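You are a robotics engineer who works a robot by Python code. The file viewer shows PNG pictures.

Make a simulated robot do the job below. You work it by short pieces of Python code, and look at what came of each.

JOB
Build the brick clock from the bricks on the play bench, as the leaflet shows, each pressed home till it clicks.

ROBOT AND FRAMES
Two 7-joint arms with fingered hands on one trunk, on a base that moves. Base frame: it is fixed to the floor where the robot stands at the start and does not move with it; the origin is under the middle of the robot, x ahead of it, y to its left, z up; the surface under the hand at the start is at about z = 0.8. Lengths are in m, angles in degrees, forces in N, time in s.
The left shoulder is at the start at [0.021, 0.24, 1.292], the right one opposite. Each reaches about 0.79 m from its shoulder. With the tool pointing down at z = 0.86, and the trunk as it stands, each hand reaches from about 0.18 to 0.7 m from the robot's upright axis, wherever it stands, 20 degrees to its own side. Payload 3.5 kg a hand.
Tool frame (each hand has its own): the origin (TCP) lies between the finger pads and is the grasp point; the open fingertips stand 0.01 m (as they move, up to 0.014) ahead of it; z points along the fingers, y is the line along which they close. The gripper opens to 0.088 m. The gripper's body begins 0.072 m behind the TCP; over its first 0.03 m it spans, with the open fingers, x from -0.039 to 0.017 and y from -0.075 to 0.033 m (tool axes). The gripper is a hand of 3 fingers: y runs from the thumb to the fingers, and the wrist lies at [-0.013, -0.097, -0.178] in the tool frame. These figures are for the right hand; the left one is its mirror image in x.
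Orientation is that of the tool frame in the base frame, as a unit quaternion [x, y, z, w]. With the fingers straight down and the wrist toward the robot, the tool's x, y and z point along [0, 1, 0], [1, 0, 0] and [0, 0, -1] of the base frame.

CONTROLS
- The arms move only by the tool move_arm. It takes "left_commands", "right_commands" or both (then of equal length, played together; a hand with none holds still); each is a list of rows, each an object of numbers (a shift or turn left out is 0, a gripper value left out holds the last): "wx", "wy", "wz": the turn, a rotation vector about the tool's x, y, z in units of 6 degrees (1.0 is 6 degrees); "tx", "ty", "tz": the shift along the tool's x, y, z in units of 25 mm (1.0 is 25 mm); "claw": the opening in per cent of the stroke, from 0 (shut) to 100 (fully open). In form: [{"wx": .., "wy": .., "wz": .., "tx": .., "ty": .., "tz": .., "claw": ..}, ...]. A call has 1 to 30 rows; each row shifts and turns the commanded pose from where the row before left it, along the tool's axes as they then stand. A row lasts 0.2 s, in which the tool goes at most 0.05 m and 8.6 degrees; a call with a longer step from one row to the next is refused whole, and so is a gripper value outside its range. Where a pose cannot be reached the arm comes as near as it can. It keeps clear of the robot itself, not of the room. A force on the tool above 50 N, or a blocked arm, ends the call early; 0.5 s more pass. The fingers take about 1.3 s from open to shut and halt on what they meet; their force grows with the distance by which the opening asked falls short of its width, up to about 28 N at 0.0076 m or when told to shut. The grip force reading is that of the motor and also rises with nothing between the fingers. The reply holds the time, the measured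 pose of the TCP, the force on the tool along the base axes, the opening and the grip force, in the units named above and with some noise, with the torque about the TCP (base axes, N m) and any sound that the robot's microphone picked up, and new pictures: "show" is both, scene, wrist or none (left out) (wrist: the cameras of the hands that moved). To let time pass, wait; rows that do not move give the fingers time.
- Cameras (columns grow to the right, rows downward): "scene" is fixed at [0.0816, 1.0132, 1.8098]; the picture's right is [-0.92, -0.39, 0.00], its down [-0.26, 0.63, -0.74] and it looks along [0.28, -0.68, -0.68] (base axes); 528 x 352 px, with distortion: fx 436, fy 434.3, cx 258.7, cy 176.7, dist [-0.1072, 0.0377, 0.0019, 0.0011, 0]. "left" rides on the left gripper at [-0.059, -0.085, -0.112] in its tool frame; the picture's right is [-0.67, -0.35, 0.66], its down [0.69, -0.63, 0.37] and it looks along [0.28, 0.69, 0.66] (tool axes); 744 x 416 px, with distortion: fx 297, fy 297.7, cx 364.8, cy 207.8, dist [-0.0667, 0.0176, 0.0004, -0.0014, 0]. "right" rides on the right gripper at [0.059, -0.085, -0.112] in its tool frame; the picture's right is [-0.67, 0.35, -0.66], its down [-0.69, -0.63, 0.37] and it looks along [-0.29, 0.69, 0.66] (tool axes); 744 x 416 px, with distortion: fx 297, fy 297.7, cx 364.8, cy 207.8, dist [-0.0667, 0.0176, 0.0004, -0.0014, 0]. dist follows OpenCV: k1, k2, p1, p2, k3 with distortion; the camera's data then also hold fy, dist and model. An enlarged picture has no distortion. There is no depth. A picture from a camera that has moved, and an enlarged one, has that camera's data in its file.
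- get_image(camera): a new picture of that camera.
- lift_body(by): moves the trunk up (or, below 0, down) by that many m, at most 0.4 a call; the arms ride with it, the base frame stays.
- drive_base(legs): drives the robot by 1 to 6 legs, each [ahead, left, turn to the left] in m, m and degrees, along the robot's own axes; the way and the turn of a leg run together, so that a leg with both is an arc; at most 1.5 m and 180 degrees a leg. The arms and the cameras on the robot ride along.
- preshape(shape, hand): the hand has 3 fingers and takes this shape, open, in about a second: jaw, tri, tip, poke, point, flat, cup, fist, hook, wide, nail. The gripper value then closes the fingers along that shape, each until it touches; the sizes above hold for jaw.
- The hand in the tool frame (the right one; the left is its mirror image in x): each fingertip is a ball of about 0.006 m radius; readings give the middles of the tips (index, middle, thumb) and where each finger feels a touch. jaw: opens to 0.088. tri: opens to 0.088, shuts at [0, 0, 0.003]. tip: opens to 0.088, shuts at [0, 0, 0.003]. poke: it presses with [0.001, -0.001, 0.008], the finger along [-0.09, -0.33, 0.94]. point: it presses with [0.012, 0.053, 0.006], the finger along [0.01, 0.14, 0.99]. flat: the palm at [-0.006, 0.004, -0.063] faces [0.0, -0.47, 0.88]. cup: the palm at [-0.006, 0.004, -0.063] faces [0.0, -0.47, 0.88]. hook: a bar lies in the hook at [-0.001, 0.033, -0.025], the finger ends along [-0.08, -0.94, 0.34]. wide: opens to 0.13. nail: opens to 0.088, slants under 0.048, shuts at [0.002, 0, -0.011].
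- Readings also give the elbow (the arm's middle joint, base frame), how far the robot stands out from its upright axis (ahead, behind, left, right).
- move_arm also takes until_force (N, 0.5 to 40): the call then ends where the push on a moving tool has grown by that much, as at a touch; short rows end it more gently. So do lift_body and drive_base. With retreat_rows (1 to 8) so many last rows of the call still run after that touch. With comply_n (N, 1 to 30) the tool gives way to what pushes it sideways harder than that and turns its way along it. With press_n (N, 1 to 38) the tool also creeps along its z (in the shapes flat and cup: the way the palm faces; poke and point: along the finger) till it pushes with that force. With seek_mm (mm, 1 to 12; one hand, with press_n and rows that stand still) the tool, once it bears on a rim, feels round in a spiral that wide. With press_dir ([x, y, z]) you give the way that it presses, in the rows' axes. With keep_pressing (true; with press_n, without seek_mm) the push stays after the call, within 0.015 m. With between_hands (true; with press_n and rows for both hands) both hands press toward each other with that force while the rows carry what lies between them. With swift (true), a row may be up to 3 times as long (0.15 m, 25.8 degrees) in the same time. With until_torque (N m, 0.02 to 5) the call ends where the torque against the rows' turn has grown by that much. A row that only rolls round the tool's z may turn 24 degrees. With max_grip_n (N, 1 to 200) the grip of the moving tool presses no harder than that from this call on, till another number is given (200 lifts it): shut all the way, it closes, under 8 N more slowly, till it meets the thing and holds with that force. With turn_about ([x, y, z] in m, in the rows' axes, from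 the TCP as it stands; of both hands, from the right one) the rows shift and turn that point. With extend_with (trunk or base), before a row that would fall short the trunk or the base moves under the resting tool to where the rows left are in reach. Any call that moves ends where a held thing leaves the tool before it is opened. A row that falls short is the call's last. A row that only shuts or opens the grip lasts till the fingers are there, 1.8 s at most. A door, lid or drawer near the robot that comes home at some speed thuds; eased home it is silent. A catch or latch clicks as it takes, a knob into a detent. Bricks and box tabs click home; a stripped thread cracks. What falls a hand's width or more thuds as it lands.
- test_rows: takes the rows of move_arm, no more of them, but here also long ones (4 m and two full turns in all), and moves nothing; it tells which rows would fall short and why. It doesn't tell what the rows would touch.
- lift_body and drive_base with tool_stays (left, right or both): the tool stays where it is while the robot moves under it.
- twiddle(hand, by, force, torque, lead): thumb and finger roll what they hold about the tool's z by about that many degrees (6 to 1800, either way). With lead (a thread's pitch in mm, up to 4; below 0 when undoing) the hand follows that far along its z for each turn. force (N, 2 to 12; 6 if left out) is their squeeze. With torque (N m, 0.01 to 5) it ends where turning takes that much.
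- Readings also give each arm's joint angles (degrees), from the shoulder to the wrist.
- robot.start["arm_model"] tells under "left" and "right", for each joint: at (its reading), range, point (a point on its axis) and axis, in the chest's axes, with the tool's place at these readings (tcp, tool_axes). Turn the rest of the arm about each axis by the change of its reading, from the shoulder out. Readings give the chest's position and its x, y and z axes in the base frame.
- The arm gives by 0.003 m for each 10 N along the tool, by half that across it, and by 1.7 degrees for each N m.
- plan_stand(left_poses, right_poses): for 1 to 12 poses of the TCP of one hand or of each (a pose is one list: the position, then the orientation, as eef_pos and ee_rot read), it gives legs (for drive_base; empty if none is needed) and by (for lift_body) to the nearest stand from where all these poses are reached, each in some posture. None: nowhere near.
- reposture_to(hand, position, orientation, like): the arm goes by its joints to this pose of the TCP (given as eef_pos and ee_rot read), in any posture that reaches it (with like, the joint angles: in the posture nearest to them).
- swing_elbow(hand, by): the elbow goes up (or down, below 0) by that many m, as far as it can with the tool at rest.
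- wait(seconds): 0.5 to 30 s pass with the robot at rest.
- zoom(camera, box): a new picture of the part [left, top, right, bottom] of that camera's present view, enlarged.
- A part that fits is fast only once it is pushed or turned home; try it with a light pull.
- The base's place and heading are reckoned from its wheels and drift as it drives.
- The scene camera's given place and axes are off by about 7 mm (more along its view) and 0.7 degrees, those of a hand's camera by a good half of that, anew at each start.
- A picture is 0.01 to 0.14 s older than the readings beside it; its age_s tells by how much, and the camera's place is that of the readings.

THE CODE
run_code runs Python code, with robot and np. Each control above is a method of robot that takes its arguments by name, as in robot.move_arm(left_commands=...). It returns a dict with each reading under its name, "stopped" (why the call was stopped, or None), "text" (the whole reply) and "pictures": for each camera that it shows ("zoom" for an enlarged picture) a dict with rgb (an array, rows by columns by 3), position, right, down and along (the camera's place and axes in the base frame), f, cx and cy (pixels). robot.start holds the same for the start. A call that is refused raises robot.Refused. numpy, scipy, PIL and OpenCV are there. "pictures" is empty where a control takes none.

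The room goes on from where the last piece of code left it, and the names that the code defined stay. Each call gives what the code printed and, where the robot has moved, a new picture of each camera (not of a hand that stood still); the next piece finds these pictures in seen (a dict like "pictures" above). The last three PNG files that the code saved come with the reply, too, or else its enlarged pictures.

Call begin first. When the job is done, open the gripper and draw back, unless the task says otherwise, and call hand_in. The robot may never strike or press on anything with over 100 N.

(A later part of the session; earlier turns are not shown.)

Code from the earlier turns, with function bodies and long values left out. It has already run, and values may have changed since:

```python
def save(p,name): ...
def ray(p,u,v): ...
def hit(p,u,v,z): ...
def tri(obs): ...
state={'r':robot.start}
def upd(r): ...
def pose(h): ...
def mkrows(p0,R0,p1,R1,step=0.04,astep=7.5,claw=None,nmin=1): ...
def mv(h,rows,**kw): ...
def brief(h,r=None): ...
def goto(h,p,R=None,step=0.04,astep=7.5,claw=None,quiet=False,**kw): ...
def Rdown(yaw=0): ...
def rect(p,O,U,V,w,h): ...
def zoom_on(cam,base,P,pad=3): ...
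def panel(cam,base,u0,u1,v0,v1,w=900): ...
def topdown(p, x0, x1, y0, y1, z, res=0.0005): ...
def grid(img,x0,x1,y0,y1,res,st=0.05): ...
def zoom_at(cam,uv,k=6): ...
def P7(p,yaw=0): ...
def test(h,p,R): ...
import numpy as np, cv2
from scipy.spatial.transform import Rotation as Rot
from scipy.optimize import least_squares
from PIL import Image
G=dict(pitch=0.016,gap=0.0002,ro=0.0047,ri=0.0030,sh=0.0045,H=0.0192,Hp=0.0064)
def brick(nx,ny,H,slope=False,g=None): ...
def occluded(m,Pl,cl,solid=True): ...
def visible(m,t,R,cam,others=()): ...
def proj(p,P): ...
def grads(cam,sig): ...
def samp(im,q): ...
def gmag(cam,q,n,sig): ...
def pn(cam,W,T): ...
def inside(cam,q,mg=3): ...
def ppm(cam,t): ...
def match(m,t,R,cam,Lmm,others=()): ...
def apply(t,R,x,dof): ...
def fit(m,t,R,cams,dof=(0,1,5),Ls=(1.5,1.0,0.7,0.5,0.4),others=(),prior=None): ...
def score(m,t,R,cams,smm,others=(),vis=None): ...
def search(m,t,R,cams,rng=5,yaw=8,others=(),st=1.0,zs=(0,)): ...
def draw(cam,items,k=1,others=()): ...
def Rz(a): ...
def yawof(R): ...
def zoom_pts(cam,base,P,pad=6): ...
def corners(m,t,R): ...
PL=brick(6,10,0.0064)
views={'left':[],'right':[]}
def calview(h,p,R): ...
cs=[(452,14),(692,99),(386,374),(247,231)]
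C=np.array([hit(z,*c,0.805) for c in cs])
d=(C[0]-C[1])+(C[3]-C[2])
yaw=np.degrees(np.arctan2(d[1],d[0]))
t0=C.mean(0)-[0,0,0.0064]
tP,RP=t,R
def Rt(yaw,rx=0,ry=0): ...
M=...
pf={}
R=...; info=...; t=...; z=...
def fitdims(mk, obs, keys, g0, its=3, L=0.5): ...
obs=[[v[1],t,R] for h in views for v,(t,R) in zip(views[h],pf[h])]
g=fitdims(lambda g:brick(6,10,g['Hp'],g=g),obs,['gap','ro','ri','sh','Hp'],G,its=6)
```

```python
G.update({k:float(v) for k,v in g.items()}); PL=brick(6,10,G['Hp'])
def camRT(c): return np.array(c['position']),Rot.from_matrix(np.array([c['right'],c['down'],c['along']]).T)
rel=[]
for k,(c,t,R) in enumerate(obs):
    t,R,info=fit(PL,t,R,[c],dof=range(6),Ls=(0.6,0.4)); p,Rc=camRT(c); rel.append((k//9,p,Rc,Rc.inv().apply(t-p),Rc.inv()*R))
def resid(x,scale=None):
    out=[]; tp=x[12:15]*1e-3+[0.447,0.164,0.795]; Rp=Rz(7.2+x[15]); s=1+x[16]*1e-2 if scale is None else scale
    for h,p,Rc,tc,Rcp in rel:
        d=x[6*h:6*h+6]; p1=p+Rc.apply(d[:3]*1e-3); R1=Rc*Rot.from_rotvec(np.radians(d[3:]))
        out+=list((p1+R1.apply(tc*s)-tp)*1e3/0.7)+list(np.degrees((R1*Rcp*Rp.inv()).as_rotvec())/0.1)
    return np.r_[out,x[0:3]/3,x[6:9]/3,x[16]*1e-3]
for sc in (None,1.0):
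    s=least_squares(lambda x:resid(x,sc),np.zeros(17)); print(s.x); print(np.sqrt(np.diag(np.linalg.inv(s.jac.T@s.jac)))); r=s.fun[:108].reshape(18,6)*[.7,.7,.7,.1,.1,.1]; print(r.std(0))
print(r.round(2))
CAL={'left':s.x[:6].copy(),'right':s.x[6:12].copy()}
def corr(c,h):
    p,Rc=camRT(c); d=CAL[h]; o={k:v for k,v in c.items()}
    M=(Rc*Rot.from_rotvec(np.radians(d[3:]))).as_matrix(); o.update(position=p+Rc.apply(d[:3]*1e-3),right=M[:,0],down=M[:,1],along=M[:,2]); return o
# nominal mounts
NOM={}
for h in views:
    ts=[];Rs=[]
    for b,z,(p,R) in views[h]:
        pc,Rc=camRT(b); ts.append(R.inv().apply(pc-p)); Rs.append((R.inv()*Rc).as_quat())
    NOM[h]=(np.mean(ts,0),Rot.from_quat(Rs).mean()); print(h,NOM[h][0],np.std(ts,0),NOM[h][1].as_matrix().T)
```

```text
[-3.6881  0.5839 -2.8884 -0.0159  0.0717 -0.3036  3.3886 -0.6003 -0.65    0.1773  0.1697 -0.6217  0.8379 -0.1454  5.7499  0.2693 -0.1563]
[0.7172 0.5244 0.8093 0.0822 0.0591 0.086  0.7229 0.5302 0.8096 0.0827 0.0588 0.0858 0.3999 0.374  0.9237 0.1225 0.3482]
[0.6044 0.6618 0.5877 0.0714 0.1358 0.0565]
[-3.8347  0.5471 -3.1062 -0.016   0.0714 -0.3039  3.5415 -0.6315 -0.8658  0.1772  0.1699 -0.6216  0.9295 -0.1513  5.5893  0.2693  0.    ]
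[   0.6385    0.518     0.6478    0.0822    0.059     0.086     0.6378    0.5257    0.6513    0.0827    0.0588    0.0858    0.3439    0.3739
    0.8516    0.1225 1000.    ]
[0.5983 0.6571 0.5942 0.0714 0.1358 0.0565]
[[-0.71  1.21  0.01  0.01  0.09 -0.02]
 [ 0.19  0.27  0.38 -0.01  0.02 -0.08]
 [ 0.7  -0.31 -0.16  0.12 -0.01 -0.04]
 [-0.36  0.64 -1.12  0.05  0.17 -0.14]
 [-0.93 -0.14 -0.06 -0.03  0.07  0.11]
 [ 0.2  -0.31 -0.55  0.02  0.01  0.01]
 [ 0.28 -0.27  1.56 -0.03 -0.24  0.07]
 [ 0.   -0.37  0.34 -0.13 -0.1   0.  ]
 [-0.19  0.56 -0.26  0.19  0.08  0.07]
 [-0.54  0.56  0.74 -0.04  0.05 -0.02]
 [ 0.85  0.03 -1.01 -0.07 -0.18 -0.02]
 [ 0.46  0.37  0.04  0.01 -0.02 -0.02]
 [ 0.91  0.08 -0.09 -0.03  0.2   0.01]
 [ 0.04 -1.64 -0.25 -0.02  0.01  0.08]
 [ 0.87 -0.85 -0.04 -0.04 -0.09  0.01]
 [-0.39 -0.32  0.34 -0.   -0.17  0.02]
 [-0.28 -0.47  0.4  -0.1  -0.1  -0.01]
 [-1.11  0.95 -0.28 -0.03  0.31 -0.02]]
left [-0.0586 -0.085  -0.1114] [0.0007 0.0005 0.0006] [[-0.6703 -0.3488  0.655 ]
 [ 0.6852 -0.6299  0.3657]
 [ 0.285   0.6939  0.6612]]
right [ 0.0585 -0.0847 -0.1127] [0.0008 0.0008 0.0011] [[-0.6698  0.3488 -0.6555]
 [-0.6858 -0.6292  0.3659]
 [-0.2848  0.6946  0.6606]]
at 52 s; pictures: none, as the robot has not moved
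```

```python
for h,sg in(('left',-1),('right',1)):
    NOM[h]=(np.array([sg*0.0586,-0.0849,-0.112]),NOM[h][1])
def mount(h):
    p,R=NOM[h]; d=CAL[h]; return p+R.apply(d[:3]*1e-3), R*Rot.from_rotvec(np.radians(d[3:]))
def at_pose(c,h,p,R):
    pm,Rm=mount(h); M=(R*Rm).as_matrix(); o=dict(c); o.update(position=np.array(p)+R.apply(pm),right=M[:,0],down=M[:,1],along=M[:,2]); return o
def intool(c,h): return at_pose(c,h,np.zeros(3),Rot.identity())
TAB=0.8003
tP=np.array([0.4479,0.1638,0.8006]);RP=Rz(7.47)
FULL={h:views[h][0][0] for h in views}
def look(h,P,pad=8,pz=None):
    p,R=pz or pose(h); z=zoom_pts(h,at_pose(FULL[h],h,p,R),P,pad); return at_pose(z,h,p,R)
h='right'
goto(h,[0.45,0.11,0.90],Rdown(7))
def meas():
    p,R=pose(h); c=look(h,corners(PL,tP,RP)); t,Rr,info=fit(PL,tP,RP,[c],dof=range(6),Ls=(2.5,1.5,1,0.6,0.4,0.4))
    dR=RP*Rr.inv(); pt=dR.apply(p-t)+tP; Rt_=dR*R
    print('read',(p*1e3).round(1),(R*Rdown(7).inv()).as_euler('xyz',degrees=True).round(2),' seen',(pt*1e3).round(2),(Rt_*Rdown(7).inv()).as_euler('xyz',degrees=True).round(2))
meas()
for i in range(3): upd(robot.wait(seconds=0.5)); meas()
for i in range(2): mv(h,[dict(tx=0)]); meas()
for row in [dict(tx=0.04),dict(tx=0.04),dict(tx=-0.08),dict(ty=0.04),dict(ty=-0.04),dict(tz=0.8),dict(tz=-0.8),dict(wz=0.167),dict(wz=-0.167)]:
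    mv(h,[row,dict(tx=0)]); print(row); meas()
c=intool(zoom_at(h,(340,280),2),h); im=c['rgb'].copy()
for tp in state['r'][h+'_fingertips']:
    q=proj(c,tp)[0]; cv2.circle(im,(int(q[0]),int(q[1])),int(6*ppm(c,np.array(tp))),(255,0,255),1)
Image.fromarray(im).save('a.png')
```

```text
right pos [0.4492, 0.11, 0.9005] rot [0.663, 0.749, -0.001, -0.002] F [-0.2, 0.3, -0.6] open 0.0876 grip 0.1 stopped None t 53.4
read [449.2 110.  900.5] [ 0.07  0.25 -0.03]  seen [449.39 109.19 902.06] [0.06 0.27 0.03]
read [449.4 110.5 900.4] [ 0.07  0.25 -0.03]  seen [449.55 109.54 902.02] [0.14 0.26 0.04]
read [449.3 110.2 900.5] [ 0.15  0.17 -0.03]  seen [449.47 109.22 902.06] [0.15 0.27 0.03]
read [449.2 110.2 900.5] [ 0.24  0.1  -0.03]  seen [449.41 109.2  902.1 ] [0.15 0.25 0.03]
read [449.2 110.2 900.5] [ 0.15  0.17 -0.03]  seen [449.46 109.23 902.07] [0.15 0.26 0.03]
read [449.2 110.2 900.5] [ 0.15  0.17 -0.03]  seen [449.44 109.23 902.08] [0.15 0.27 0.03]
{'tx': 0.04}
read [449.1 112.  900.5] [0.24 0.1  0.06]  seen [449.12 111.01 901.91] [0.15 0.26 0.04]
{'tx': 0.04}
read [449.1 111.8 900.5] [ 0.15  0.17 -0.03]  seen [449.1  110.83 901.89] [0.16 0.25 0.03]
{'tx': -0.08}
read [449.4 108.6 902.6] [ 0.15  0.17 -0.03]  seen [450.1  109.3  902.44] [0.16 0.29 0.03]
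{'ty': 0.04}
read [449.3 108.7 902.5] [ 0.15  0.17 -0.03]  seen [450.02 109.38 902.39] [0.15 0.28 0.03]
{'ty': -0.04}
read [449.3 108.7 902.5] [ 0.15  0.17 -0.03]  seen [450.   109.43 902.38] [0.16 0.28 0.03]
{'tz': 0.8}
read [449.2 109.9 881.4] [ 0.07  0.25 -0.03]  seen [449.71 109.35 882.29] [0.12 0.36 0.02]
{'tz': -0.8}
read [449.4 107.7 901.5] [ 0.08  0.09 -0.03]  seen [449.05 108.65 902.54] [0.15 0.27 0.02]
{'wz': 0.167}
read [447.5 110.2 902.5] [ 0.06  0.25 -1.  ]  seen [449.09 109.76 902.68] [ 0.16  0.38 -0.96]
{'wz': -0.167}
read [450.6 109.4 901.8] [-0.02  0.32 -0.11]  seen [449.71 108.94 902.07] [ 0.04  0.4  -0.03]
at 61 s; pictures: scene, right, a.png
```

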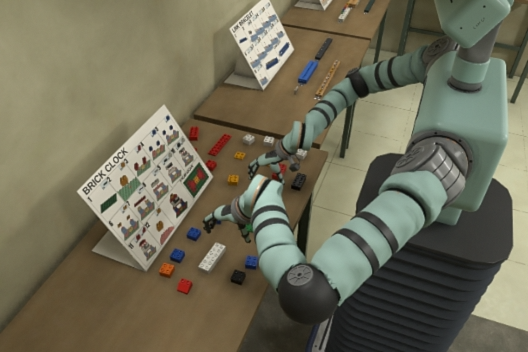

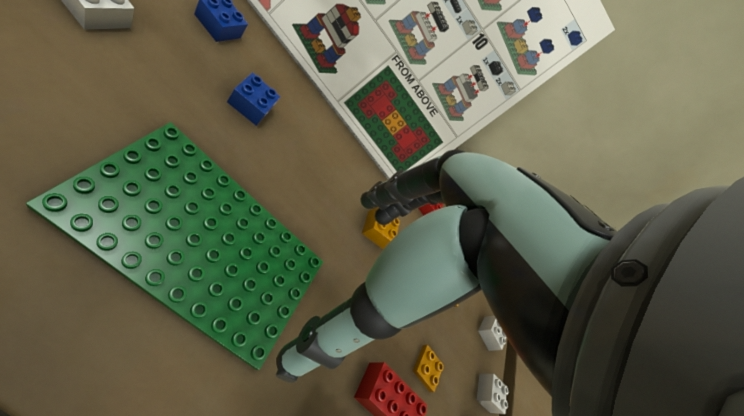

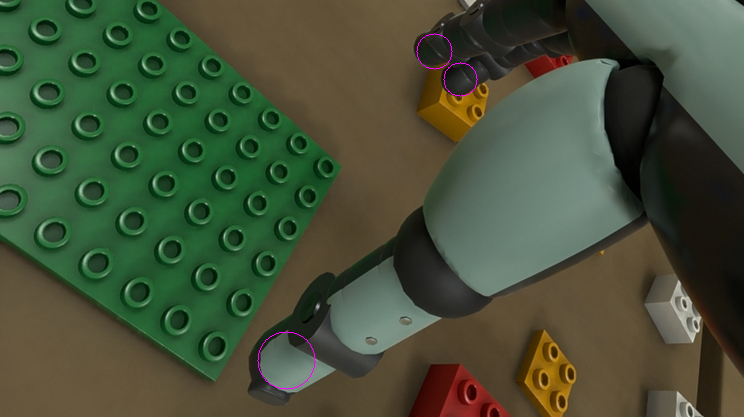

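```python
h='right'
for cl in (80,72,58,48,36,28,58):
    r=mv(h,[dict(claw=cl)]); print(cl,r[h+'_opening'],r[h+'_fingertips'])
B22=brick(2,2,G['H']);P22=brick(2,2,G['Hp']);B42=brick(4,2,G['H']);B24=brick(2,4,G['H']);B26=brick(2,6,G['H']);P28=brick(2,8,G['Hp']);SL=brick(2,2,G['H'],slope=True)
parts={'y1':[B22,[0.588,0.062],15],'y2':[B22,[0.492,-0.161],-2],'yp1':[P22,[0.625,-0.062],2],'yp2':[P22,[0.513,-0.066],-2],
 'w1':[B22,[0.627,-0.157],-14],'w2':[B22,[0.553,-0.171],4],'w3':[B22,[0.42,-0.148],-3],'r1':[B24,[0.459,-0.031],1],'k24':[B24,[0.38,-0.011],0],
 'r22':[B22,[0.693,0.029],-2],'slR':[SL,[0.792,-0.02],8],'r28':[P28,[0.718,-0.093],-2],'r2':[B24,[0.825,-0.105],18],
 'b1':[B22,[0.563,0.245],13],'b2':[B22,[0.595,0.324],-1],'b3':[B22,[0.60,0.412],0],'b4':[B22,[0.397,0.353],12],'k22':[B22,[0.412,0.411],1],'w26':[B26,[0.508,0.38],-4],'slL':[SL,[0.533,0.49],182],'or':[B22,[0.602,0.467],3]}
for k,v in parts.items(): parts[k]=[v[0],np.array(v[1]+[TAB]),Rz(v[2])]
def crop(im,cam,P,k,size=400):
    q=(proj(cam,P)+.5)*k; c=(q.min(0)+q.max(0))/2; s=(q.max(0)-q.min(0)).max()/2*1.15
    M=np.array([[size/2/s,0,size/2-c[0]*size/2/s],[0,size/2/s,size/2-c[1]*size/2/s]])
    return cv2.warpAffine(im,M,(size,size),flags=cv2.INTER_AREA)
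def tile(ims,n=4):
    ims=list(ims); n=min(n,len(ims))
    while len(ims)%n: ims.append(np.zeros_like(ims[0]))
    return np.concatenate([np.concatenate(ims[i:i+n],1) for i in range(0,len(ims),n)],0)
def locate(h,name,rng=6,yaw=6,dof=(0,1,5),store=True):
    m,t,R=parts[name]; c=look(h,corners(m,t,R),10)
    t1,R1=search(m,t,R,[c],rng=rng,yaw=yaw,zs=(0,))
    t1,R1,info=fit(m,t1,R1,[c],dof=(0,1,5),Ls=(1.5,1,0.7))
    t1,R1,info=fit(m,t1,R1,[c],dof=dof,Ls=(1,0.7,0.5,0.4))
    print(name,(t1*1e3).round(1),R1.as_euler('xyz',degrees=True).round(2),info)
    if store: parts[name]=[m,t1,R1]
    im=crop(draw(c,[(m,t1,R1)],2),c,corners(m,t1,R1),2); cv2.putText(im,name,(4,16),0,0.6,(255,255,0),1)
    return im,c,t1,R1
goto(h,[0.46,-0.13,0.99],Rdown(0))
ims=[locate(h,n,rng=10)[0] for n in ['y1','y2','yp1','yp2','w1','w2','w3','r1','r22','slR','r28','r2']]
Image.fromarray(tile(ims)).save('a.png')
```

```text
80 0.0681 [[0.0053, 0.041, 0.0023], [-0.0095, 0.0407, 0.0032], [0.0007, -0.0418, 0.0019]]
72 0.0651 [[0.0049, 0.0371, 0.0034], [-0.009, 0.0378, 0.0026], [-0.0003, -0.0379, 0.0034]]
58 0.0519 [[0.005, 0.0322, 0.0038], [-0.0095, 0.0308, 0.0034], [0.0, -0.0316, 0.003]]
48 0.042 [[0.0052, 0.0263, 0.0032], [-0.0094, 0.0271, 0.0024], [0.0001, -0.0284, 0.0016]]
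36 0.0327 [[0.0046, 0.0226, 0.003], [-0.0082, 0.0222, 0.0036], [-0.0001, -0.0216, 0.0018]]
28 0.0249 [[0.0038, 0.018, 0.003], [-0.0091, 0.0188, 0.0031], [-0.0001, -0.0172, 0.0015]]
58 0.0493 [[0.0053, 0.0314, 0.0038], [-0.0086, 0.0311, 0.0028], [0.0002, -0.0316, 0.0015]]
right pos [0.4587, -0.129, 0.9899] rot [0.707, 0.707, 0.002, 0.0] F [1.4, -0.3, 0.3] open 0.0491 grip 0.0 stopped None t 70.8
y1 [586.9  65.7 800.3] [ 0.    0.   17.73] {'n': 336, 'med': 0.053, 'score': 3.07}
y2 [ 495.2 -165.3  800.3] [ 0.    0.   -3.97] {'n': 346, 'med': 0.06, 'score': 3.21}
yp1 [624.7 -66.1 800.3] [0.   0.   4.12] {'n': 274, 'med': 0.043, 'score': 3.32}
yp2 [516.5 -69.1 800.3] [ 0.    0.   -3.56] {'n': 276, 'med': 0.035, 'score': 3.3}
w1 [ 630.3 -158.9  800.3] [  0.     0.   -14.74] {'n': 293, 'med': 0.051, 'score': 3.31}
w2 [ 556.3 -176.4  800.3] [0.   0.   6.25] {'n': 340, 'med': 0.049, 'score': 3.2}
w3 [ 422.1 -152.8  800.3] [ 0.    0.   -6.31] {'n': 339, 'med': 0.047, 'score': 3.23}
r1 [460.2 -34.  800.3] [0.  0.  1.6] {'n': 500, 'med': 0.086, 'score': 3.1}
r22 [693.2  27.1 800.3] [ 0.    0.   -1.23] {'n': 322, 'med': 0.062, 'score': 2.98}
slR [798.4 -23.4 800.3] [ 0.    0.   10.28] {'n': 222, 'med': 0.102, 'score': 2.62}
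r28 [720.  -96.6 800.3] [ 0.    0.   -1.69] {'n': 903, 'med': 0.05, 'score': 3.32}
r2 [831.4 -97.5 800.3] [ 0.   0.  23.8] {'n': 380, 'med': 0.075, 'score': 1.84}
at 71 s; pictures: scene, right, a.png
```

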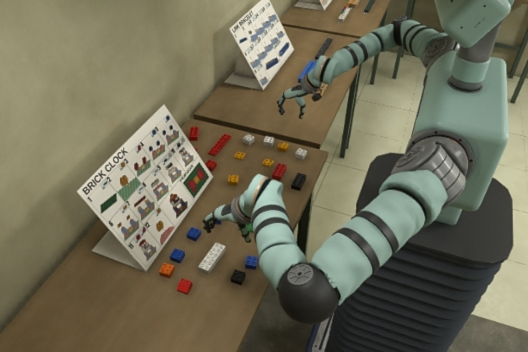

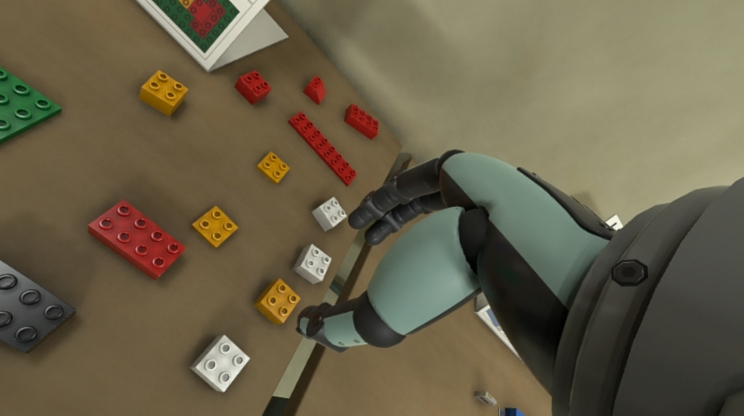

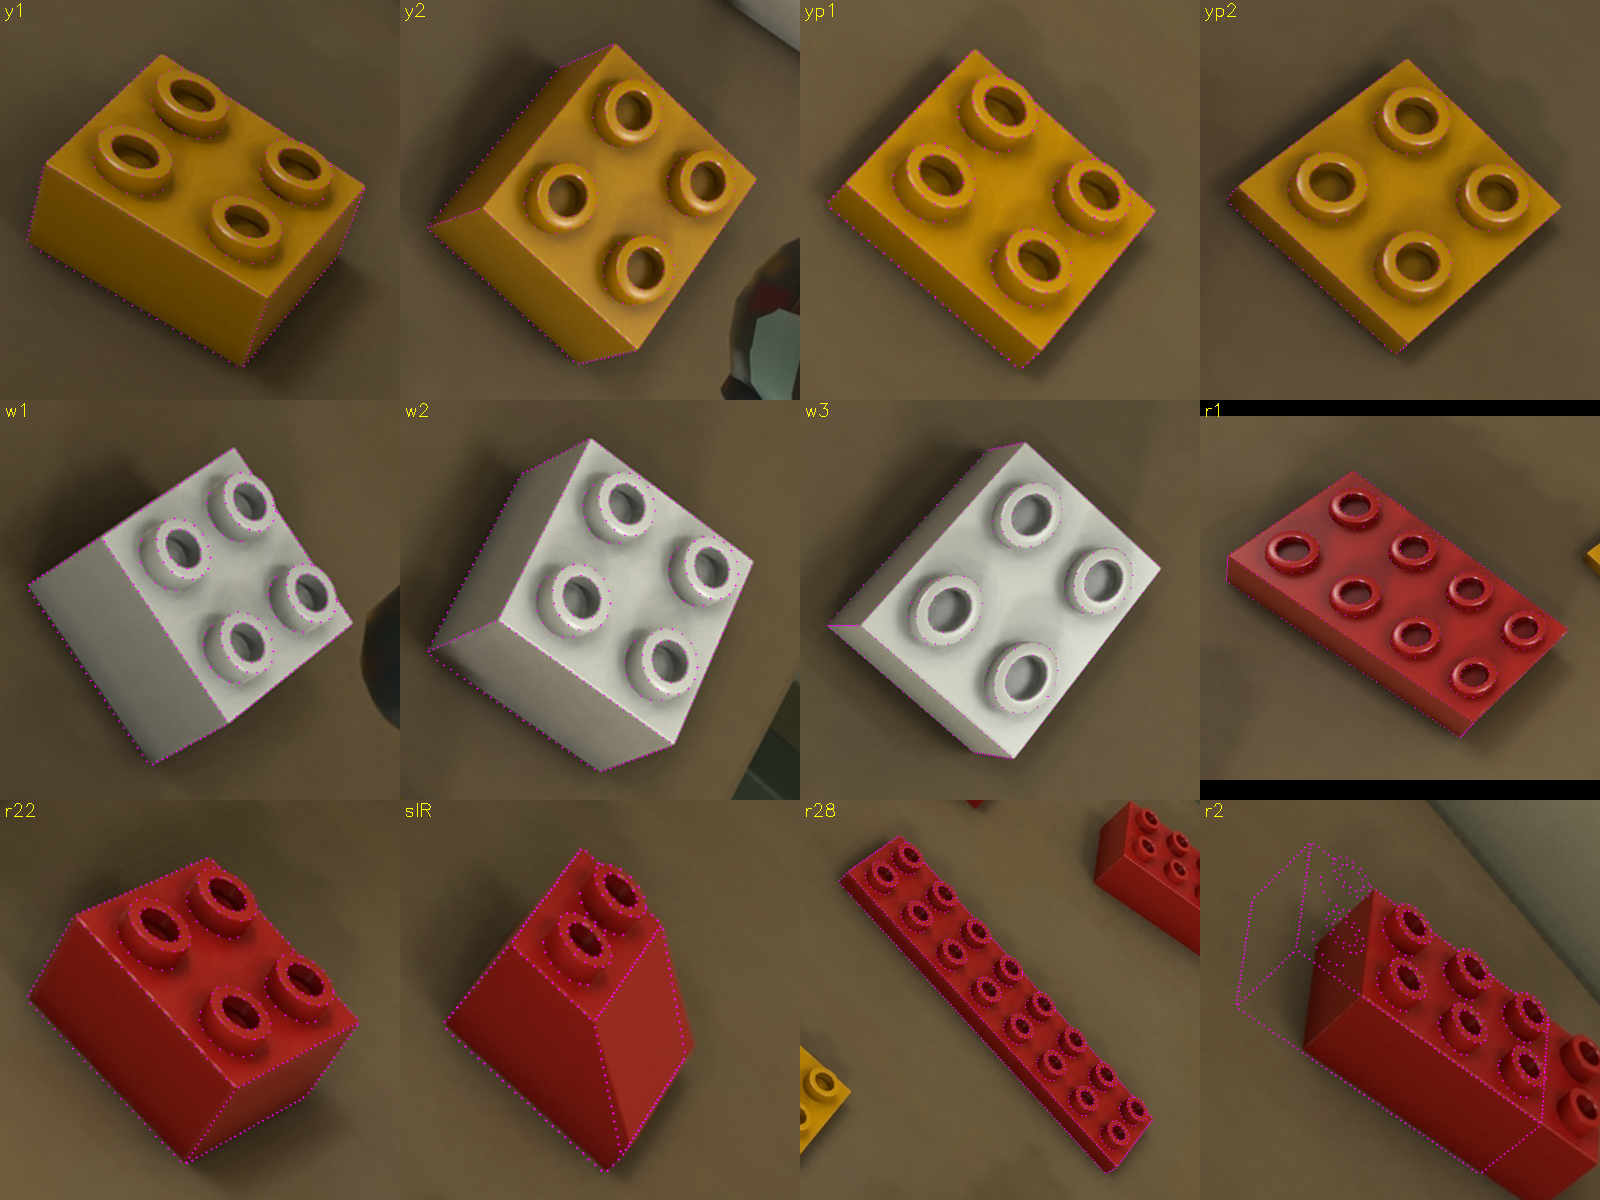

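```python
m,t,R=parts['r2']; parts['r2']=[m,t+R.apply([0,-0.016,0]),R]
_=locate('right','r2',rng=3,yaw=3)
ob=[]
for n in ['y1','w1','w2','r22','y2']:
    im,c,t,R=locate('right',n,rng=2,yaw=2); ob.append([c,t,R])
g=fitdims(lambda g:brick(2,2,g['H'],g=g),ob,['gap','ro','ri','sh','H'],G,its=3)
h='right'
m,t,R=parts['y1']
goto(h,[t[0],t[1],0.89],Rdown(yawof(R)))
im,c,t,R=locate(h,'y1',rng=3,yaw=2,dof=(0,1,2,5))
goto(h,[t[0],t[1],0.85],Rdown(yawof(R)))
im2,c,t,R=locate(h,'y1',rng=3,yaw=2,dof=(0,1,2,5))
Image.fromarray(tile([im,im2])).save('a.png')
```

```text
r2 [ 837.6 -112.1  800.3] [ 0.    0.   23.55] {'n': 535, 'med': 0.095, 'score': 3.18}
y1 [586.9  65.8 800.3] [ 0.    0.   17.76] {'n': 326, 'med': 0.051, 'score': 3.12}
w1 [ 630.3 -158.9  800.3] [  0.     0.   -14.74] {'n': 293, 'med': 0.052, 'score': 3.32}
w2 [ 556.3 -176.4  800.3] [0.   0.   6.25] {'n': 336, 'med': 0.046, 'score': 3.19}
r22 [693.2  27.1 800.3] [ 0.    0.   -1.18] {'n': 324, 'med': 0.061, 'score': 2.94}
y2 [ 495.2 -165.3  800.3] [ 0.    0.   -3.95] {'n': 344, 'med': 0.059, 'score': 3.21}
{'gap': np.float64(0.48), 'ro': np.float64(4.61), 'ri': np.float64(2.93), 'sh': np.float64(4.17), 'H': np.float64(18.89)}
{'gap': np.float64(0.48), 'ro': np.float64(4.62), 'ri': np.float64(2.93), 'sh': np.float64(4.16), 'H': np.float64(18.85)}
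{'gap': np.float64(0.48), 'ro': np.float64(4.62), 'ri': np.float64(2.93), 'sh': np.float64(4.16), 'H': np.float64(18.84)}
right pos [0.5878, 0.0645, 0.8896] rot [0.588, 0.809, -0.001, 0.004] F [-0.3, 0.1, -0.5] open 0.0498 grip 0.1 stopped None t 72.7
y1 [588.3  65.  799.6] [ 0.    0.   17.51] {'n': 344, 'med': 0.042, 'score': 3.23}
right pos [0.588, 0.0652, 0.8495] rot [0.592, 0.806, -0.001, -0.002] F [-0.8, -1.5, 0.8] open 0.0498 grip 0.1 stopped None t 74.0
y1 [591.6  61.6 799.6] [ 0.   0.  18.7] {'n': 72, 'med': 0.032, 'score': 0.38}
at 74 s; pictures: scene, right, a.png
```

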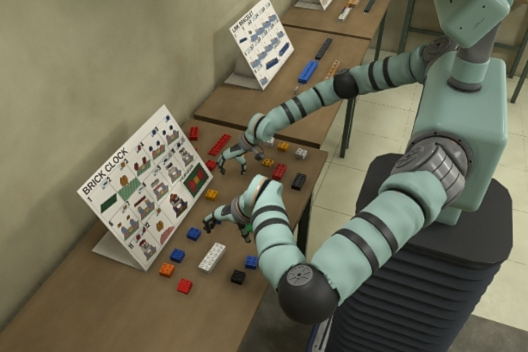

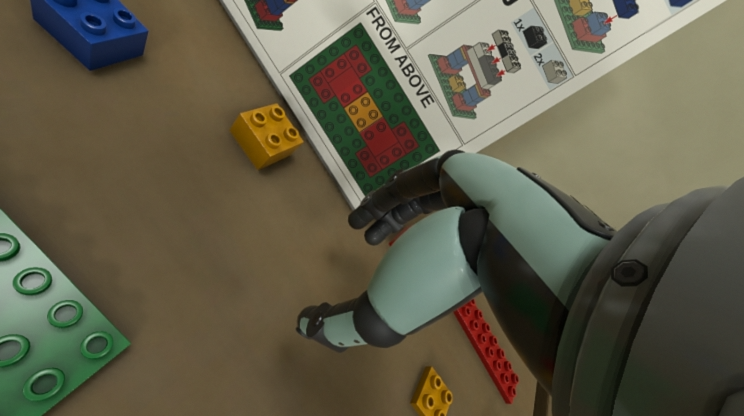

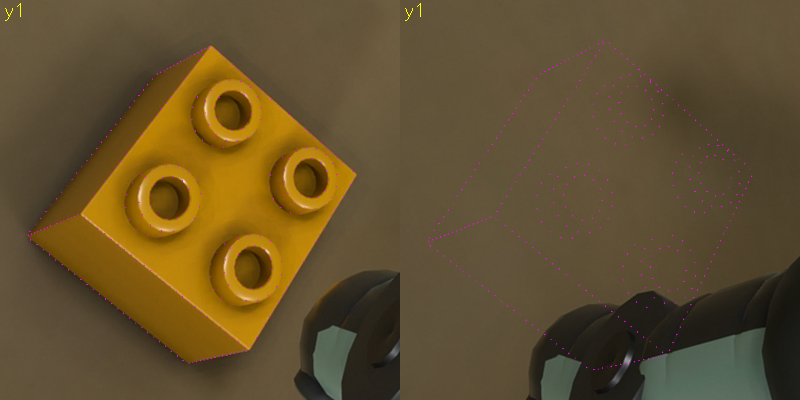

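```python
print(state['r']['text'])
c=at_pose(seen['right'],'right',*pose('right'))
print(hit(c,268,122,0.822))
z=robot.zoom(camera='scene',box=[170,110,330,230])['pictures']['zoom']; save(z,'a.png')
z=zoom_at('right',(270,135),4); save(z,'b.png')
```

```text
clock: 74.0
left_eef_pos: [0.4217, 0.4206, 1.0011]
left_ee_rot: [0.707, 0.707, -0.001, -0.003]
left_wrist_force: [0.5, 0.2, -0.4]
left_ft_torque: [-0.03, 0.03, -0.02]
left_opening: 0.0878
left_finger_force: 0.1
left_shape: jaw
left_fingertips: [[-0.0042, 0.0491, 0.0019], [0.009, 0.0499, 0.0035], [0.0001, -0.0502, 0.0012]]
left_joint angles: [41.2, 75.4, -58.2, 125.8, 57.0, -74.1, 92.0]
left_elbow: [0.1593, 0.6578, 1.2474]
right_eef_pos: [0.588, 0.0652, 0.8495]
right_ee_rot: [0.592, 0.806, -0.001, -0.002]
right_wrist_force: [-0.8, -1.5, 0.8]
right_ft_torque: [-0.02, 0.0, 0.02]
right_opening: 0.0498
right_finger_force: 0.1
right_shape: jaw
right_fingertips: [[0.0053, 0.0314, 0.0038], [-0.0086, 0.0311, 0.0028], [0.0002, -0.0316, 0.0015]]
right_joint angles: [56.4, 22.5, -70.8, 54.3, 52.1, -43.6, 52.8]
right_elbow: [0.2874, -0.1387, 1.1416]
right joints allow a turn about the tool's z of: [60.0, -10.0]
trunk travel left (down, up): [-0.366, 0.088]
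robot x, y, heading: [-0.0011, 0.1497, -0.1]
stands out: [0.648, 0.23, 0.573, 0.353]
chest position: [-0.02, 0.1497, 1.2917]
chest axes: [[0.9997, 0.0009, -0.0247], [-0.0009, 1.0, -0.001], [0.0247, 0.001, 0.9997]]
[0.618  0.1606 0.822 ]
at 74 s; pictures: a.png, b.png
```

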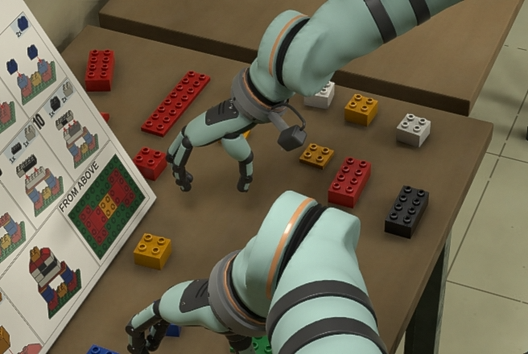

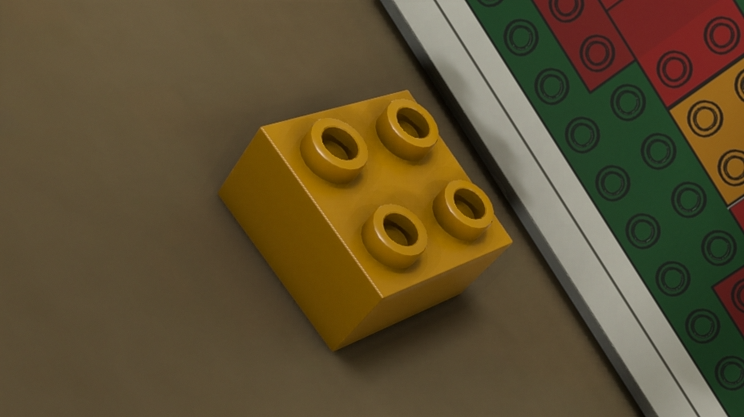

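```python
AM=robot.start['arm_model']
def fk(h,q,full=False):
    a=AM[h]; R=Rot.identity(); t=np.zeros(3); pts=[];axs=[]
    for i in range(7):
        p=np.array(a['point'][i]);ax=np.array(a['axis'][i]);ax=ax/np.linalg.norm(ax)
        pts.append(R.apply(p)+t);axs.append(R.apply(ax))
        Ri=Rot.from_rotvec(ax*np.radians(q[i]-a['at'][i])); t=R.apply(p-Ri.apply(p))+t; R=R*Ri
    P=R.apply(a['tcp'])+t; Rt_=R*Rot.from_matrix(np.array(a['tool_axes']).T)
    r=state['r']; C=Rot.from_matrix(np.array(r['chest axes']).T); c=np.array(r['chest position'])
    P=C.apply(P)+c;Rt_=C*Rt_;pts=C.apply(np.array(pts))+c;axs=C.apply(np.array(axs))
    if full: return P,Rt_,pts,axs
    return P,Rt_
def jac(h,q):
    P,R,pts,axs=fk(h,q,True); return np.concatenate([np.cross(axs,P-pts),axs*0.2],1).T
for h in('left','right'):
    q=state['r'][h+'_joint angles']; P,R,pts,axs=fk(h,q,True); print(h,P,R.as_quat(),pts[3],pose(h)[0],np.linalg.svd(jac(h,q))[1])
    print(np.linalg.svd(jac(h,robot.start[h+'_joint angles']))[1])
def selfmotion(h,q,P,R,n=40,stp=4):
    out=[]
    for sg in(-1,1):
        qq=np.array(q,float);prev=None;seq=[]
        for k in range(n):
            for it in range(6):
                P1,R1=fk(h,qq); e=np.r_[P-P1,0.2*(R*R1.inv()).as_rotvec()]; J=jac(h,qq); qq+=np.degrees(np.linalg.pinv(J)@e)
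            u,s,vt=np.linalg.svd(jac(h,qq)); v=vt[-1]
            if prev is None: v=v*sg*np.sign(v[2])
            elif v@prev<0: v=-v
            prev=v; seq.append((qq.copy(),s[-1],fk(h,qq,True)[2][3])); qq=qq+v*stp
        out=out+seq[1:] if out else seq[::-1]
    return out
h='right';q=state['r'][h+'_joint angles'];P,R=fk(h,q)
for qq,s,e in selfmotion(h,q,P,R,n=16,stp=14): print(qq.round(0),round(s,3),e.round(3))
LOG=[]
def upd(r):
    if 'left_eef_pos' in r or 'right_eef_pos' in r:
        d={k:v for k,v in state['r'].items()}; d.update(r); state['r']=d; LOG.append({k:v for k,v in r.items() if k!='pictures'})
        known=('clock','left_','right_','trunk travel','robot x','stands out','chest ','left joints','right joints')
        for ln in r['text'].split('\n'):
            if not ln.startswith(known): print('   >>',ln)
    return r
def brief(h,r=None):
    r=r or state['r']; p,R=pose(h)
    print(h,(p*1e3).round(1),'rpy',(R*Rdown(0).inv()).as_euler('xyz',degrees=True).round(1),'F',r[h+'_wrist_force'],'open',r[h+'_opening'],'grip',r[h+'_finger_force'],'q',[round(x) for x in r[h+'_joint angles']],'smin %.3f'%np.linalg.svd(jac(h,r[h+'_joint angles']))[1][-1],'t',r['clock'],r['stopped'] or '')
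```

```text
left [0.4209 0.42   1.002 ] [ 0.7071  0.7071 -0.0012 -0.0021] [0.159  0.658  1.2452] [0.4217 0.4206 1.0011] [0.7533 0.703  0.2895 0.1974 0.0872 0.0741]
[0.6221 0.489  0.3129 0.1933 0.1112 0.0438]
right [0.5868 0.0657 0.8512] [ 0.592   0.8059  0.0005 -0.0006] [ 0.2882 -0.1356  1.1423] [0.588  0.0652 0.8495] [0.9275 0.8063 0.3504 0.1185 0.1152 0.0482]
[0.6926 0.6006 0.3138 0.1586 0.14   0.075 ]
[  90.    5. -160.   53.  -11.   -6.  187.] 0.044 [ 0.329 -0.023  1.257]
[  90.    6. -158.   54.   -2.   -6.  176.] 0.05 [ 0.33  -0.027  1.256]
[  89.    7. -157.   54.    7.   -6.  166.] 0.052 [ 0.331 -0.03   1.256]
[  89.    8. -155.   54.   16.   -6.  155.] 0.048 [ 0.331 -0.034  1.255]
[  89.    8. -153.   54.   24.   -6.  144.] 0.042 [ 0.332 -0.038  1.255]
[  88.   10. -150.   54.   33.   -7.  134.] 0.036 [ 0.333 -0.043  1.254]
[  87.   11. -148.   54.   41.   -8.  123.] 0.03 [ 0.333 -0.049  1.252]
[  86.   12. -144.   54.   49.  -10.  112.] 0.025 [ 0.333 -0.057  1.25 ]
[  85.   14. -138.   54.   55.  -12.  102.] 0.022 [ 0.333 -0.068  1.246]
[  82.   17. -131.   54.   59.  -16.   92.] 0.022 [ 0.332 -0.081  1.239]
[  79.   20. -122.   54.   61.  -20.   84.] 0.024 [ 0.33  -0.096  1.228]
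[  75.   22. -113.   54.   61.  -25.   76.] 0.028 [ 0.325 -0.11   1.214]
[  71.   23. -102.   54.   60.  -30.   70.] 0.033 [ 0.318 -0.122  1.198]
[ 66.  24. -92.  54.  58. -35.  64.] 0.038 [ 0.309 -0.131  1.18 ]
[ 61.  24. -81.  54.  55. -39.  58.] 0.043 [ 0.299 -0.135  1.161]
[ 56.  22. -71.  54.  52. -44.  53.] 0.048 [ 0.288 -0.136  1.142]
[ 52.  20. -60.  54.  48. -48.  47.] 0.053 [ 0.277 -0.132  1.124]
[ 48.  17. -50.  54.  44. -51.  41.] 0.058 [ 0.265 -0.124  1.107]
[ 45.  14. -40.  54.  40. -54.  36.] 0.063 [ 0.254 -0.112  1.093]
[ 42.   9. -29.  54.  35. -57.  30.] 0.068 [ 0.243 -0.097  1.081]
[ 40.   5. -19.  53.  30. -58.  23.] 0.072 [ 0.234 -0.08   1.072]
[ 39.  -0.  -9.  53.  24. -60.  17.] 0.076 [ 0.226 -0.061  1.068]
[ 38.  -5.   0.  53.  19. -60.  11.] 0.079 [ 0.221 -0.041  1.066]
[ 39. -10.  10.  53.  13. -60.   4.] 0.08 [ 0.217 -0.021  1.068]
[ 40. -14.  21.  53.   7. -60.  -2.] 0.078 [ 0.216 -0.003  1.073]
[ 42. -18.  31.  54.   2. -58.  -8.] 0.074 [0.216 0.015 1.081]
[ 45. -22.  41.  54.  -3. -57. -14.] 0.071 [0.218 0.03  1.09 ]
[ 49. -24.  52.  54.  -8. -55. -20.] 0.067 [0.221 0.043 1.101]
[ 53. -27.  62.  54. -13. -53. -26.] 0.063 [0.225 0.054 1.113]
[ 57. -28.  73.  54. -17. -51. -32.] 0.059 [0.23  0.063 1.126]
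[ 62. -29.  84.  54. -22. -48. -38.] 0.056 [0.237 0.069 1.139]
at 74 s; pictures: none, as the robot has not moved
```

```python
h='right'
p,R=pose(h)
goto(h,p+[0,0,0.03],R,step=0.005)
goto(h,[0.54,0.04,0.96],Rdown(10),step=0.015,astep=3)
upd(robot.swing_elbow(hand='right',by=-0.15)); brief('right'); print(state['r']['right_elbow'])
upd(robot.swing_elbow(hand='left',by=-0.2)); brief('left'); print(state['r']['left_elbow'])
parts['y1']=[B22,np.array([0.618,0.16,TAB]),Rz(0)]
im=locate(h,'y1',rng=8,yaw=16)[0]
Image.fromarray(im).save('a.png')
```

```text
right [587.9  65.3 879.4] rpy [ 0.1  0.2 17.4] F [0.0, 0.3, -0.1] open 0.0498 grip 0.2 q [59, 26, -72, 62, 54, -48, 57] smin 0.055 t 76.0 
right [540.   39.3 961.6] rpy [ 0.2  0.1 10.3] F [-0.3, -0.4, -0.6] open 0.0498 grip 0.0 q [57, 40, -66, 91, 56, -72, 80] smin 0.083 t 77.8 
right [538.9  39.3 960. ] rpy [ 0.4 -0.1 10. ] F [0.0, -0.2, -0.2] open 0.0498 grip 0.0 q [30, 0, -8, 90, 30, -95, 36] smin 0.105 t 79.4 
[0.1886, -0.0733, 1.0373]
left [ 421.6  420.8 1001. ] rpy [-0.1  0.2 -0.1] F [-0.5, 0.7, -0.8] open 0.0878 grip 0.0 q [11, 35, -8, 124, 59, -108, 62] smin 0.073 t 80.8 
[0.0963, 0.5527, 1.0497]
y1 [621.7 156.9 800.3] [0.   0.   3.84] {'n': 344, 'med': 0.036, 'score': 3.25}
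at 81 s; pictures: scene, right, a.png
```

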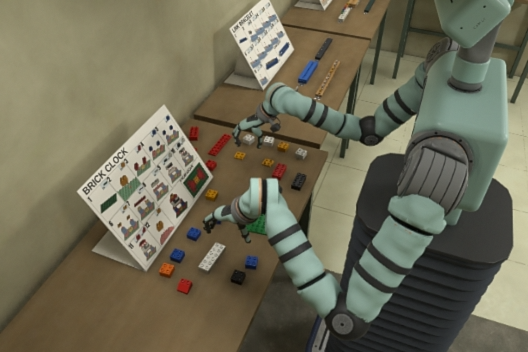

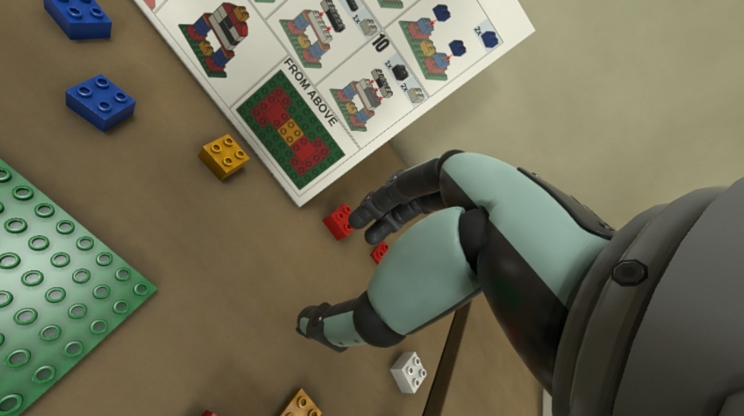

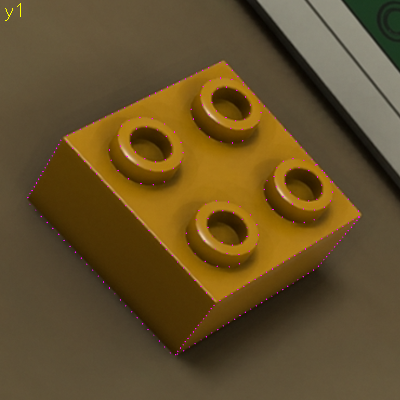

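```python
c=at_pose(seen['right'],'right',*pose('right'))
print('leaflet foot',hit(c,301,206,TAB),hit(c,170,55,TAB))
def gmove(h,p,R=None,step=0.02,astep=5,**kw): return goto(h,p,R,step=step,astep=astep,**kw)
def claw(h,v,**kw):
    r=mv(h,[dict(claw=float(v))],**kw); return r
h='right'; m,t,R=parts['y2']
claw(h,52)
gmove(h,[t[0],t[1],0.93],Rdown(yawof(R)))
gmove(h,[t[0],t[1],0.885],Rdown(yawof(R)),step=0.01)
im,c,t,R=locate(h,'y2',rng=3,yaw=2,dof=(0,1,2,5))
gmove(h,[t[0],t[1],0.845],Rdown(yawof(R)),step=0.005)
im2,c,t,R=locate(h,'y2',rng=2,yaw=2,dof=(0,1,2,5))
Image.fromarray(tile([im,im2])).save('a.png')
```

```text
leaflet foot [0.6679 0.0714 0.8003] [0.6546 0.2821 0.8003]
right [ 497.1 -164.7  930.7] rpy [-0.3  0.2 -3.4] F [0.1, -0.3, -0.7] open 0.0455 grip 0.0 q [16, 25, -2, 99, 44, -89, 40] smin 0.096 t 84.3 
right [ 494.7 -165.5  885.8] rpy [ 0.1 -0.2 -4. ] F [-0.4, -0.4, -0.1] open 0.0455 grip 0.1 q [13, 24, -4, 93, 38, -78, 36] smin 0.099 t 85.8 
y2 [ 495.8 -165.6  800.1] [ 0.    0.   -3.89] {'n': 342, 'med': 0.04, 'score': 3.25}
right [ 496.2 -166.2  844.2] rpy [-0.1 -0.2 -4. ] F [-0.2, -0.1, -0.3] open 0.0455 grip 0.0 q [13, 23, -6, 86, 34, -69, 33] smin 0.092 t 88.0 
y2 [ 496.  -166.   799.7] [ 0.   0.  -3.9] {'n': 307, 'med': 0.045, 'score': 2.71}
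at 88 s; pictures: scene, right, a.png
```

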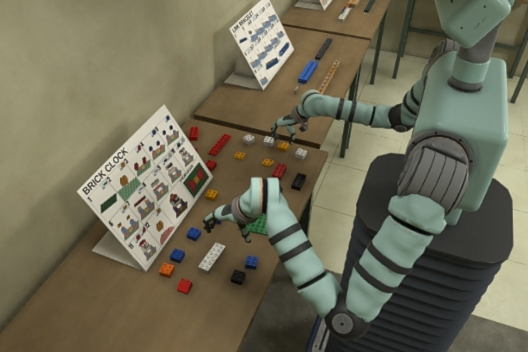

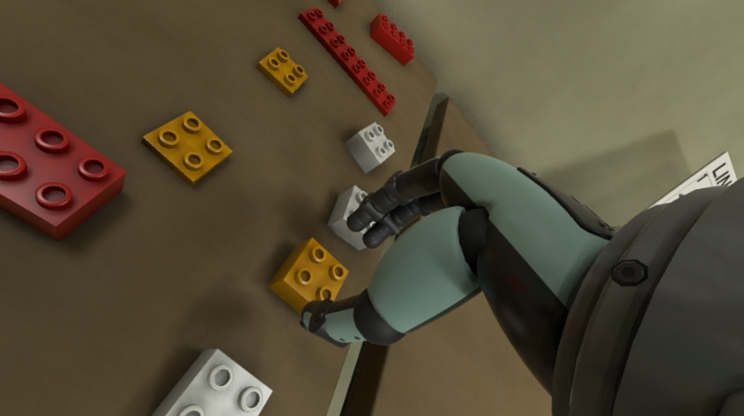

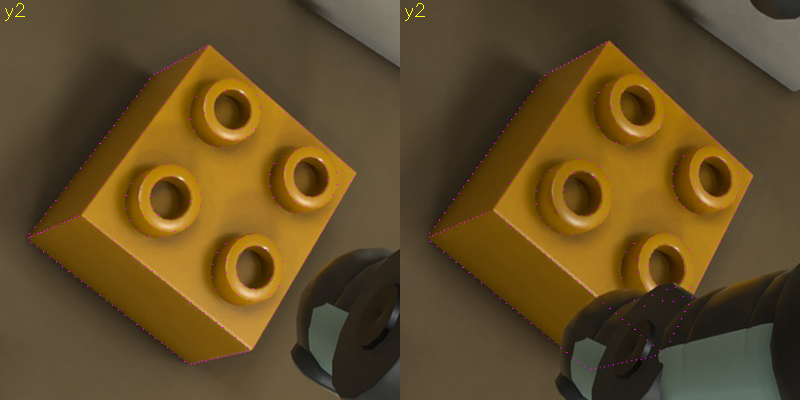

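```python
gmove(h,[t[0],t[1],0.8152],Rdown(yawof(R)),step=0.005,until_force=6)
r=claw(h,0); brief(h); print(r['text'])
z=zoom_at(h,(365,270),4); save(z,'a.png')
```

```text
right [ 495.7 -165.4  817.1] rpy [-0.2  0.3 -4.1] F [-0.8, 0.6, -0.4] open 0.0455 grip 0.1 q [14, 22, -8, 80, 32, -63, 31] smin 0.087 t 89.6 
right [ 495.9 -166.1  816.7] rpy [-0.3  0.4 -4.1] F [0.4, 0.2, 1.7] open 0.021 grip 28.5 q [14, 22, -8, 80, 32, -63, 31] smin 0.087 t 91.5 
clock: 91.5
left_eef_pos: [0.4213, 0.4201, 1.0013]
left_ee_rot: [0.708, 0.706, 0.001, -0.001]
left_wrist_force: [0.1, 0.2, 1.2]
left_mean force: [0.09, -0.09, 0.11]
left_ft_torque: [0.01, -0.01, -0.01]
left_opening: 0.0878
left_finger_force: 0.1
left_shape: jaw
left_fingertips: [[-0.0042, 0.0491, 0.0019], [0.009, 0.0499, 0.0035], [0.0001, -0.0502, 0.0012]]
left_joint angles: [11.1, 34.8, -8.6, 124.1, 58.3, -107.8, 62.0]
left_elbow: [0.0976, 0.5508, 1.0501]
right_eef_pos: [0.4959, -0.1661, 0.8167]
right_ee_rot: [0.732, 0.682, -0.004, -0.001]
right_wrist_force: [0.4, 0.2, 1.7]
right_mean force: [0.11, 0.09, 0.1]
right_ft_torque: [0.01, -0.01, -0.02]
right_opening: 0.021
right_finger_force: 28.5
right_shape: jaw
right_fingertips: [[0.0121, 0.0139, 0.0029], [-0.0088, 0.0181, 0.003], [-0.002, -0.0207, 0.0015]]
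right_touch: [[0.0123, 0.0106, 0.0034], [-0.0078, 0.0149, 0.0024], [-0.0013, -0.0178, 0.0017]]
right_joint angles: [13.5, 22.2, -7.8, 80.4, 31.8, -63.1, 31.4]
right_elbow: [0.1138, -0.1972, 1.0226]
right joints allow a turn about the tool's z of: [110.0, -90.0]
trunk travel left (down, up): [-0.366, 0.088]
robot x, y, heading: [-0.0011, 0.1497, -0.1]
stands out: [0.545, 0.23, 0.479, 0.41]
chest position: [-0.0214, 0.1501, 1.2916]
chest axes: [[0.9997, 0.0009, -0.0236], [-0.001, 1.0, -0.0002], [0.0236, 0.0002, 0.9997]]
at 91 s; pictures: scene, right, a.png
```

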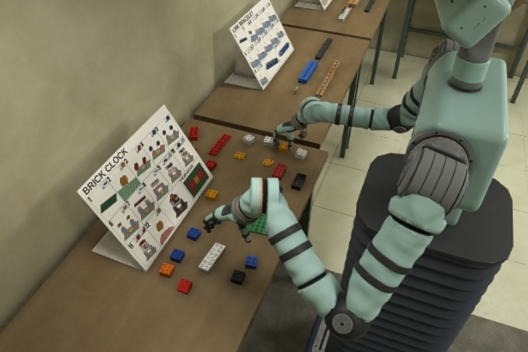

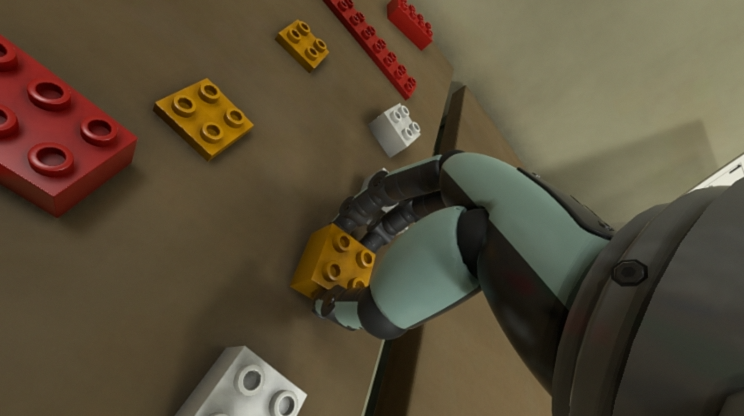

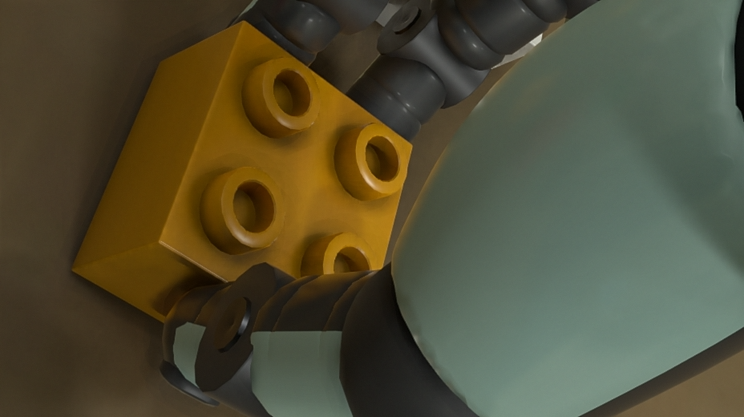

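```python
poly=np.array([(160,375),(163,325),(180,290),(232,280),(262,262),(300,272),(385,268),(395,230),(425,170),(480,95),(540,48),(620,0),(1400,-200),(1400,900),(500,700),(200,417)],float)
THUMB=np.stack([(poly[:,0]-z['cx'])/z['f'],(poly[:,1]-z['cy'])/z['f']],1)
def handmask(c,h,poly=None,mg=0.012):
    P=(THUMB if poly is None else poly).copy()
    if h=='left': P[:,0]*=-1
    q=np.stack([P[:,0]*c['f']+c['cx'],P[:,1]*c['f']+c['cy']],1)
    M=np.zeros(c['rgb'].shape[:2],np.uint8); cv2.fillPoly(M,[q.round().astype(np.int32)],1)
    k=int(mg*c['f'])*2+1; M=cv2.dilate(M,cv2.getStructuringElement(cv2.MORPH_ELLIPSE,(k,k)))
    c['mask']=M>0; return c
RBT=Rdown(0).inv()   # brick frame in tool frame when square
held={}
def inhand(h,m=None,init=None,wide=False,usemask=True,show=True):
    # works in a virtual world where the tool is at the origin with Rdown(0)
    m=m or held[h][0]; t,R=init or held[h][1:]
    c=look(h,corners(m,t,R),10,pz=(np.zeros(3),Rdown(0)))
    if usemask: handmask(c,h)
    if wide: t,R=search(m,t,R,[c],rng=4,yaw=wide,zs=(-2,0,2))
    t,R,info=fit(m,t,R,[c],dof=range(6),Ls=(2,1.5,1,0.7,0.5,0.4,0.3),prior=np.array([.1,.1,.1,.1,.1,.1]))
    held[h]=[m,t,R]
    if show: print('in hand',(t*1e3).round(2),R.as_euler('xyz',degrees=True).round(2),info)
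    return crop(draw(c,[(m,t,R)],2),c,corners(m,t,R),2)
G['H']=0.0189; B22=brick(2,2,G['H']);B42=brick(4,2,G['H']);B24=brick(2,4,G['H']);B26=brick(2,6,G['H'])
ims=[inhand(h,B22,(np.array([0,0,-0.0165]),Rz(0)),wide=16)]
upd(robot.wait(seconds=2)); ims.append(inhand(h)); print(state['r']['right_fingertips'])
Image.fromarray(tile(ims)).save('a.png')
```

```text
in hand [ -2.99   2.22 -15.46] [ 1.45 -0.83 10.71] {'n': 245, 'med': 0.027, 'score': 3.09}
in hand [ -2.45   0.12 -15.43] [-0.07 -0.2   4.02] {'n': 232, 'med': 0.028, 'score': 3.12}
[[0.0057, 0.0159, 0.0022], [-0.0096, 0.0181, 0.0029], [-0.0004, -0.0214, 0.0025]]
at 93 s; pictures: scene, a.png
```

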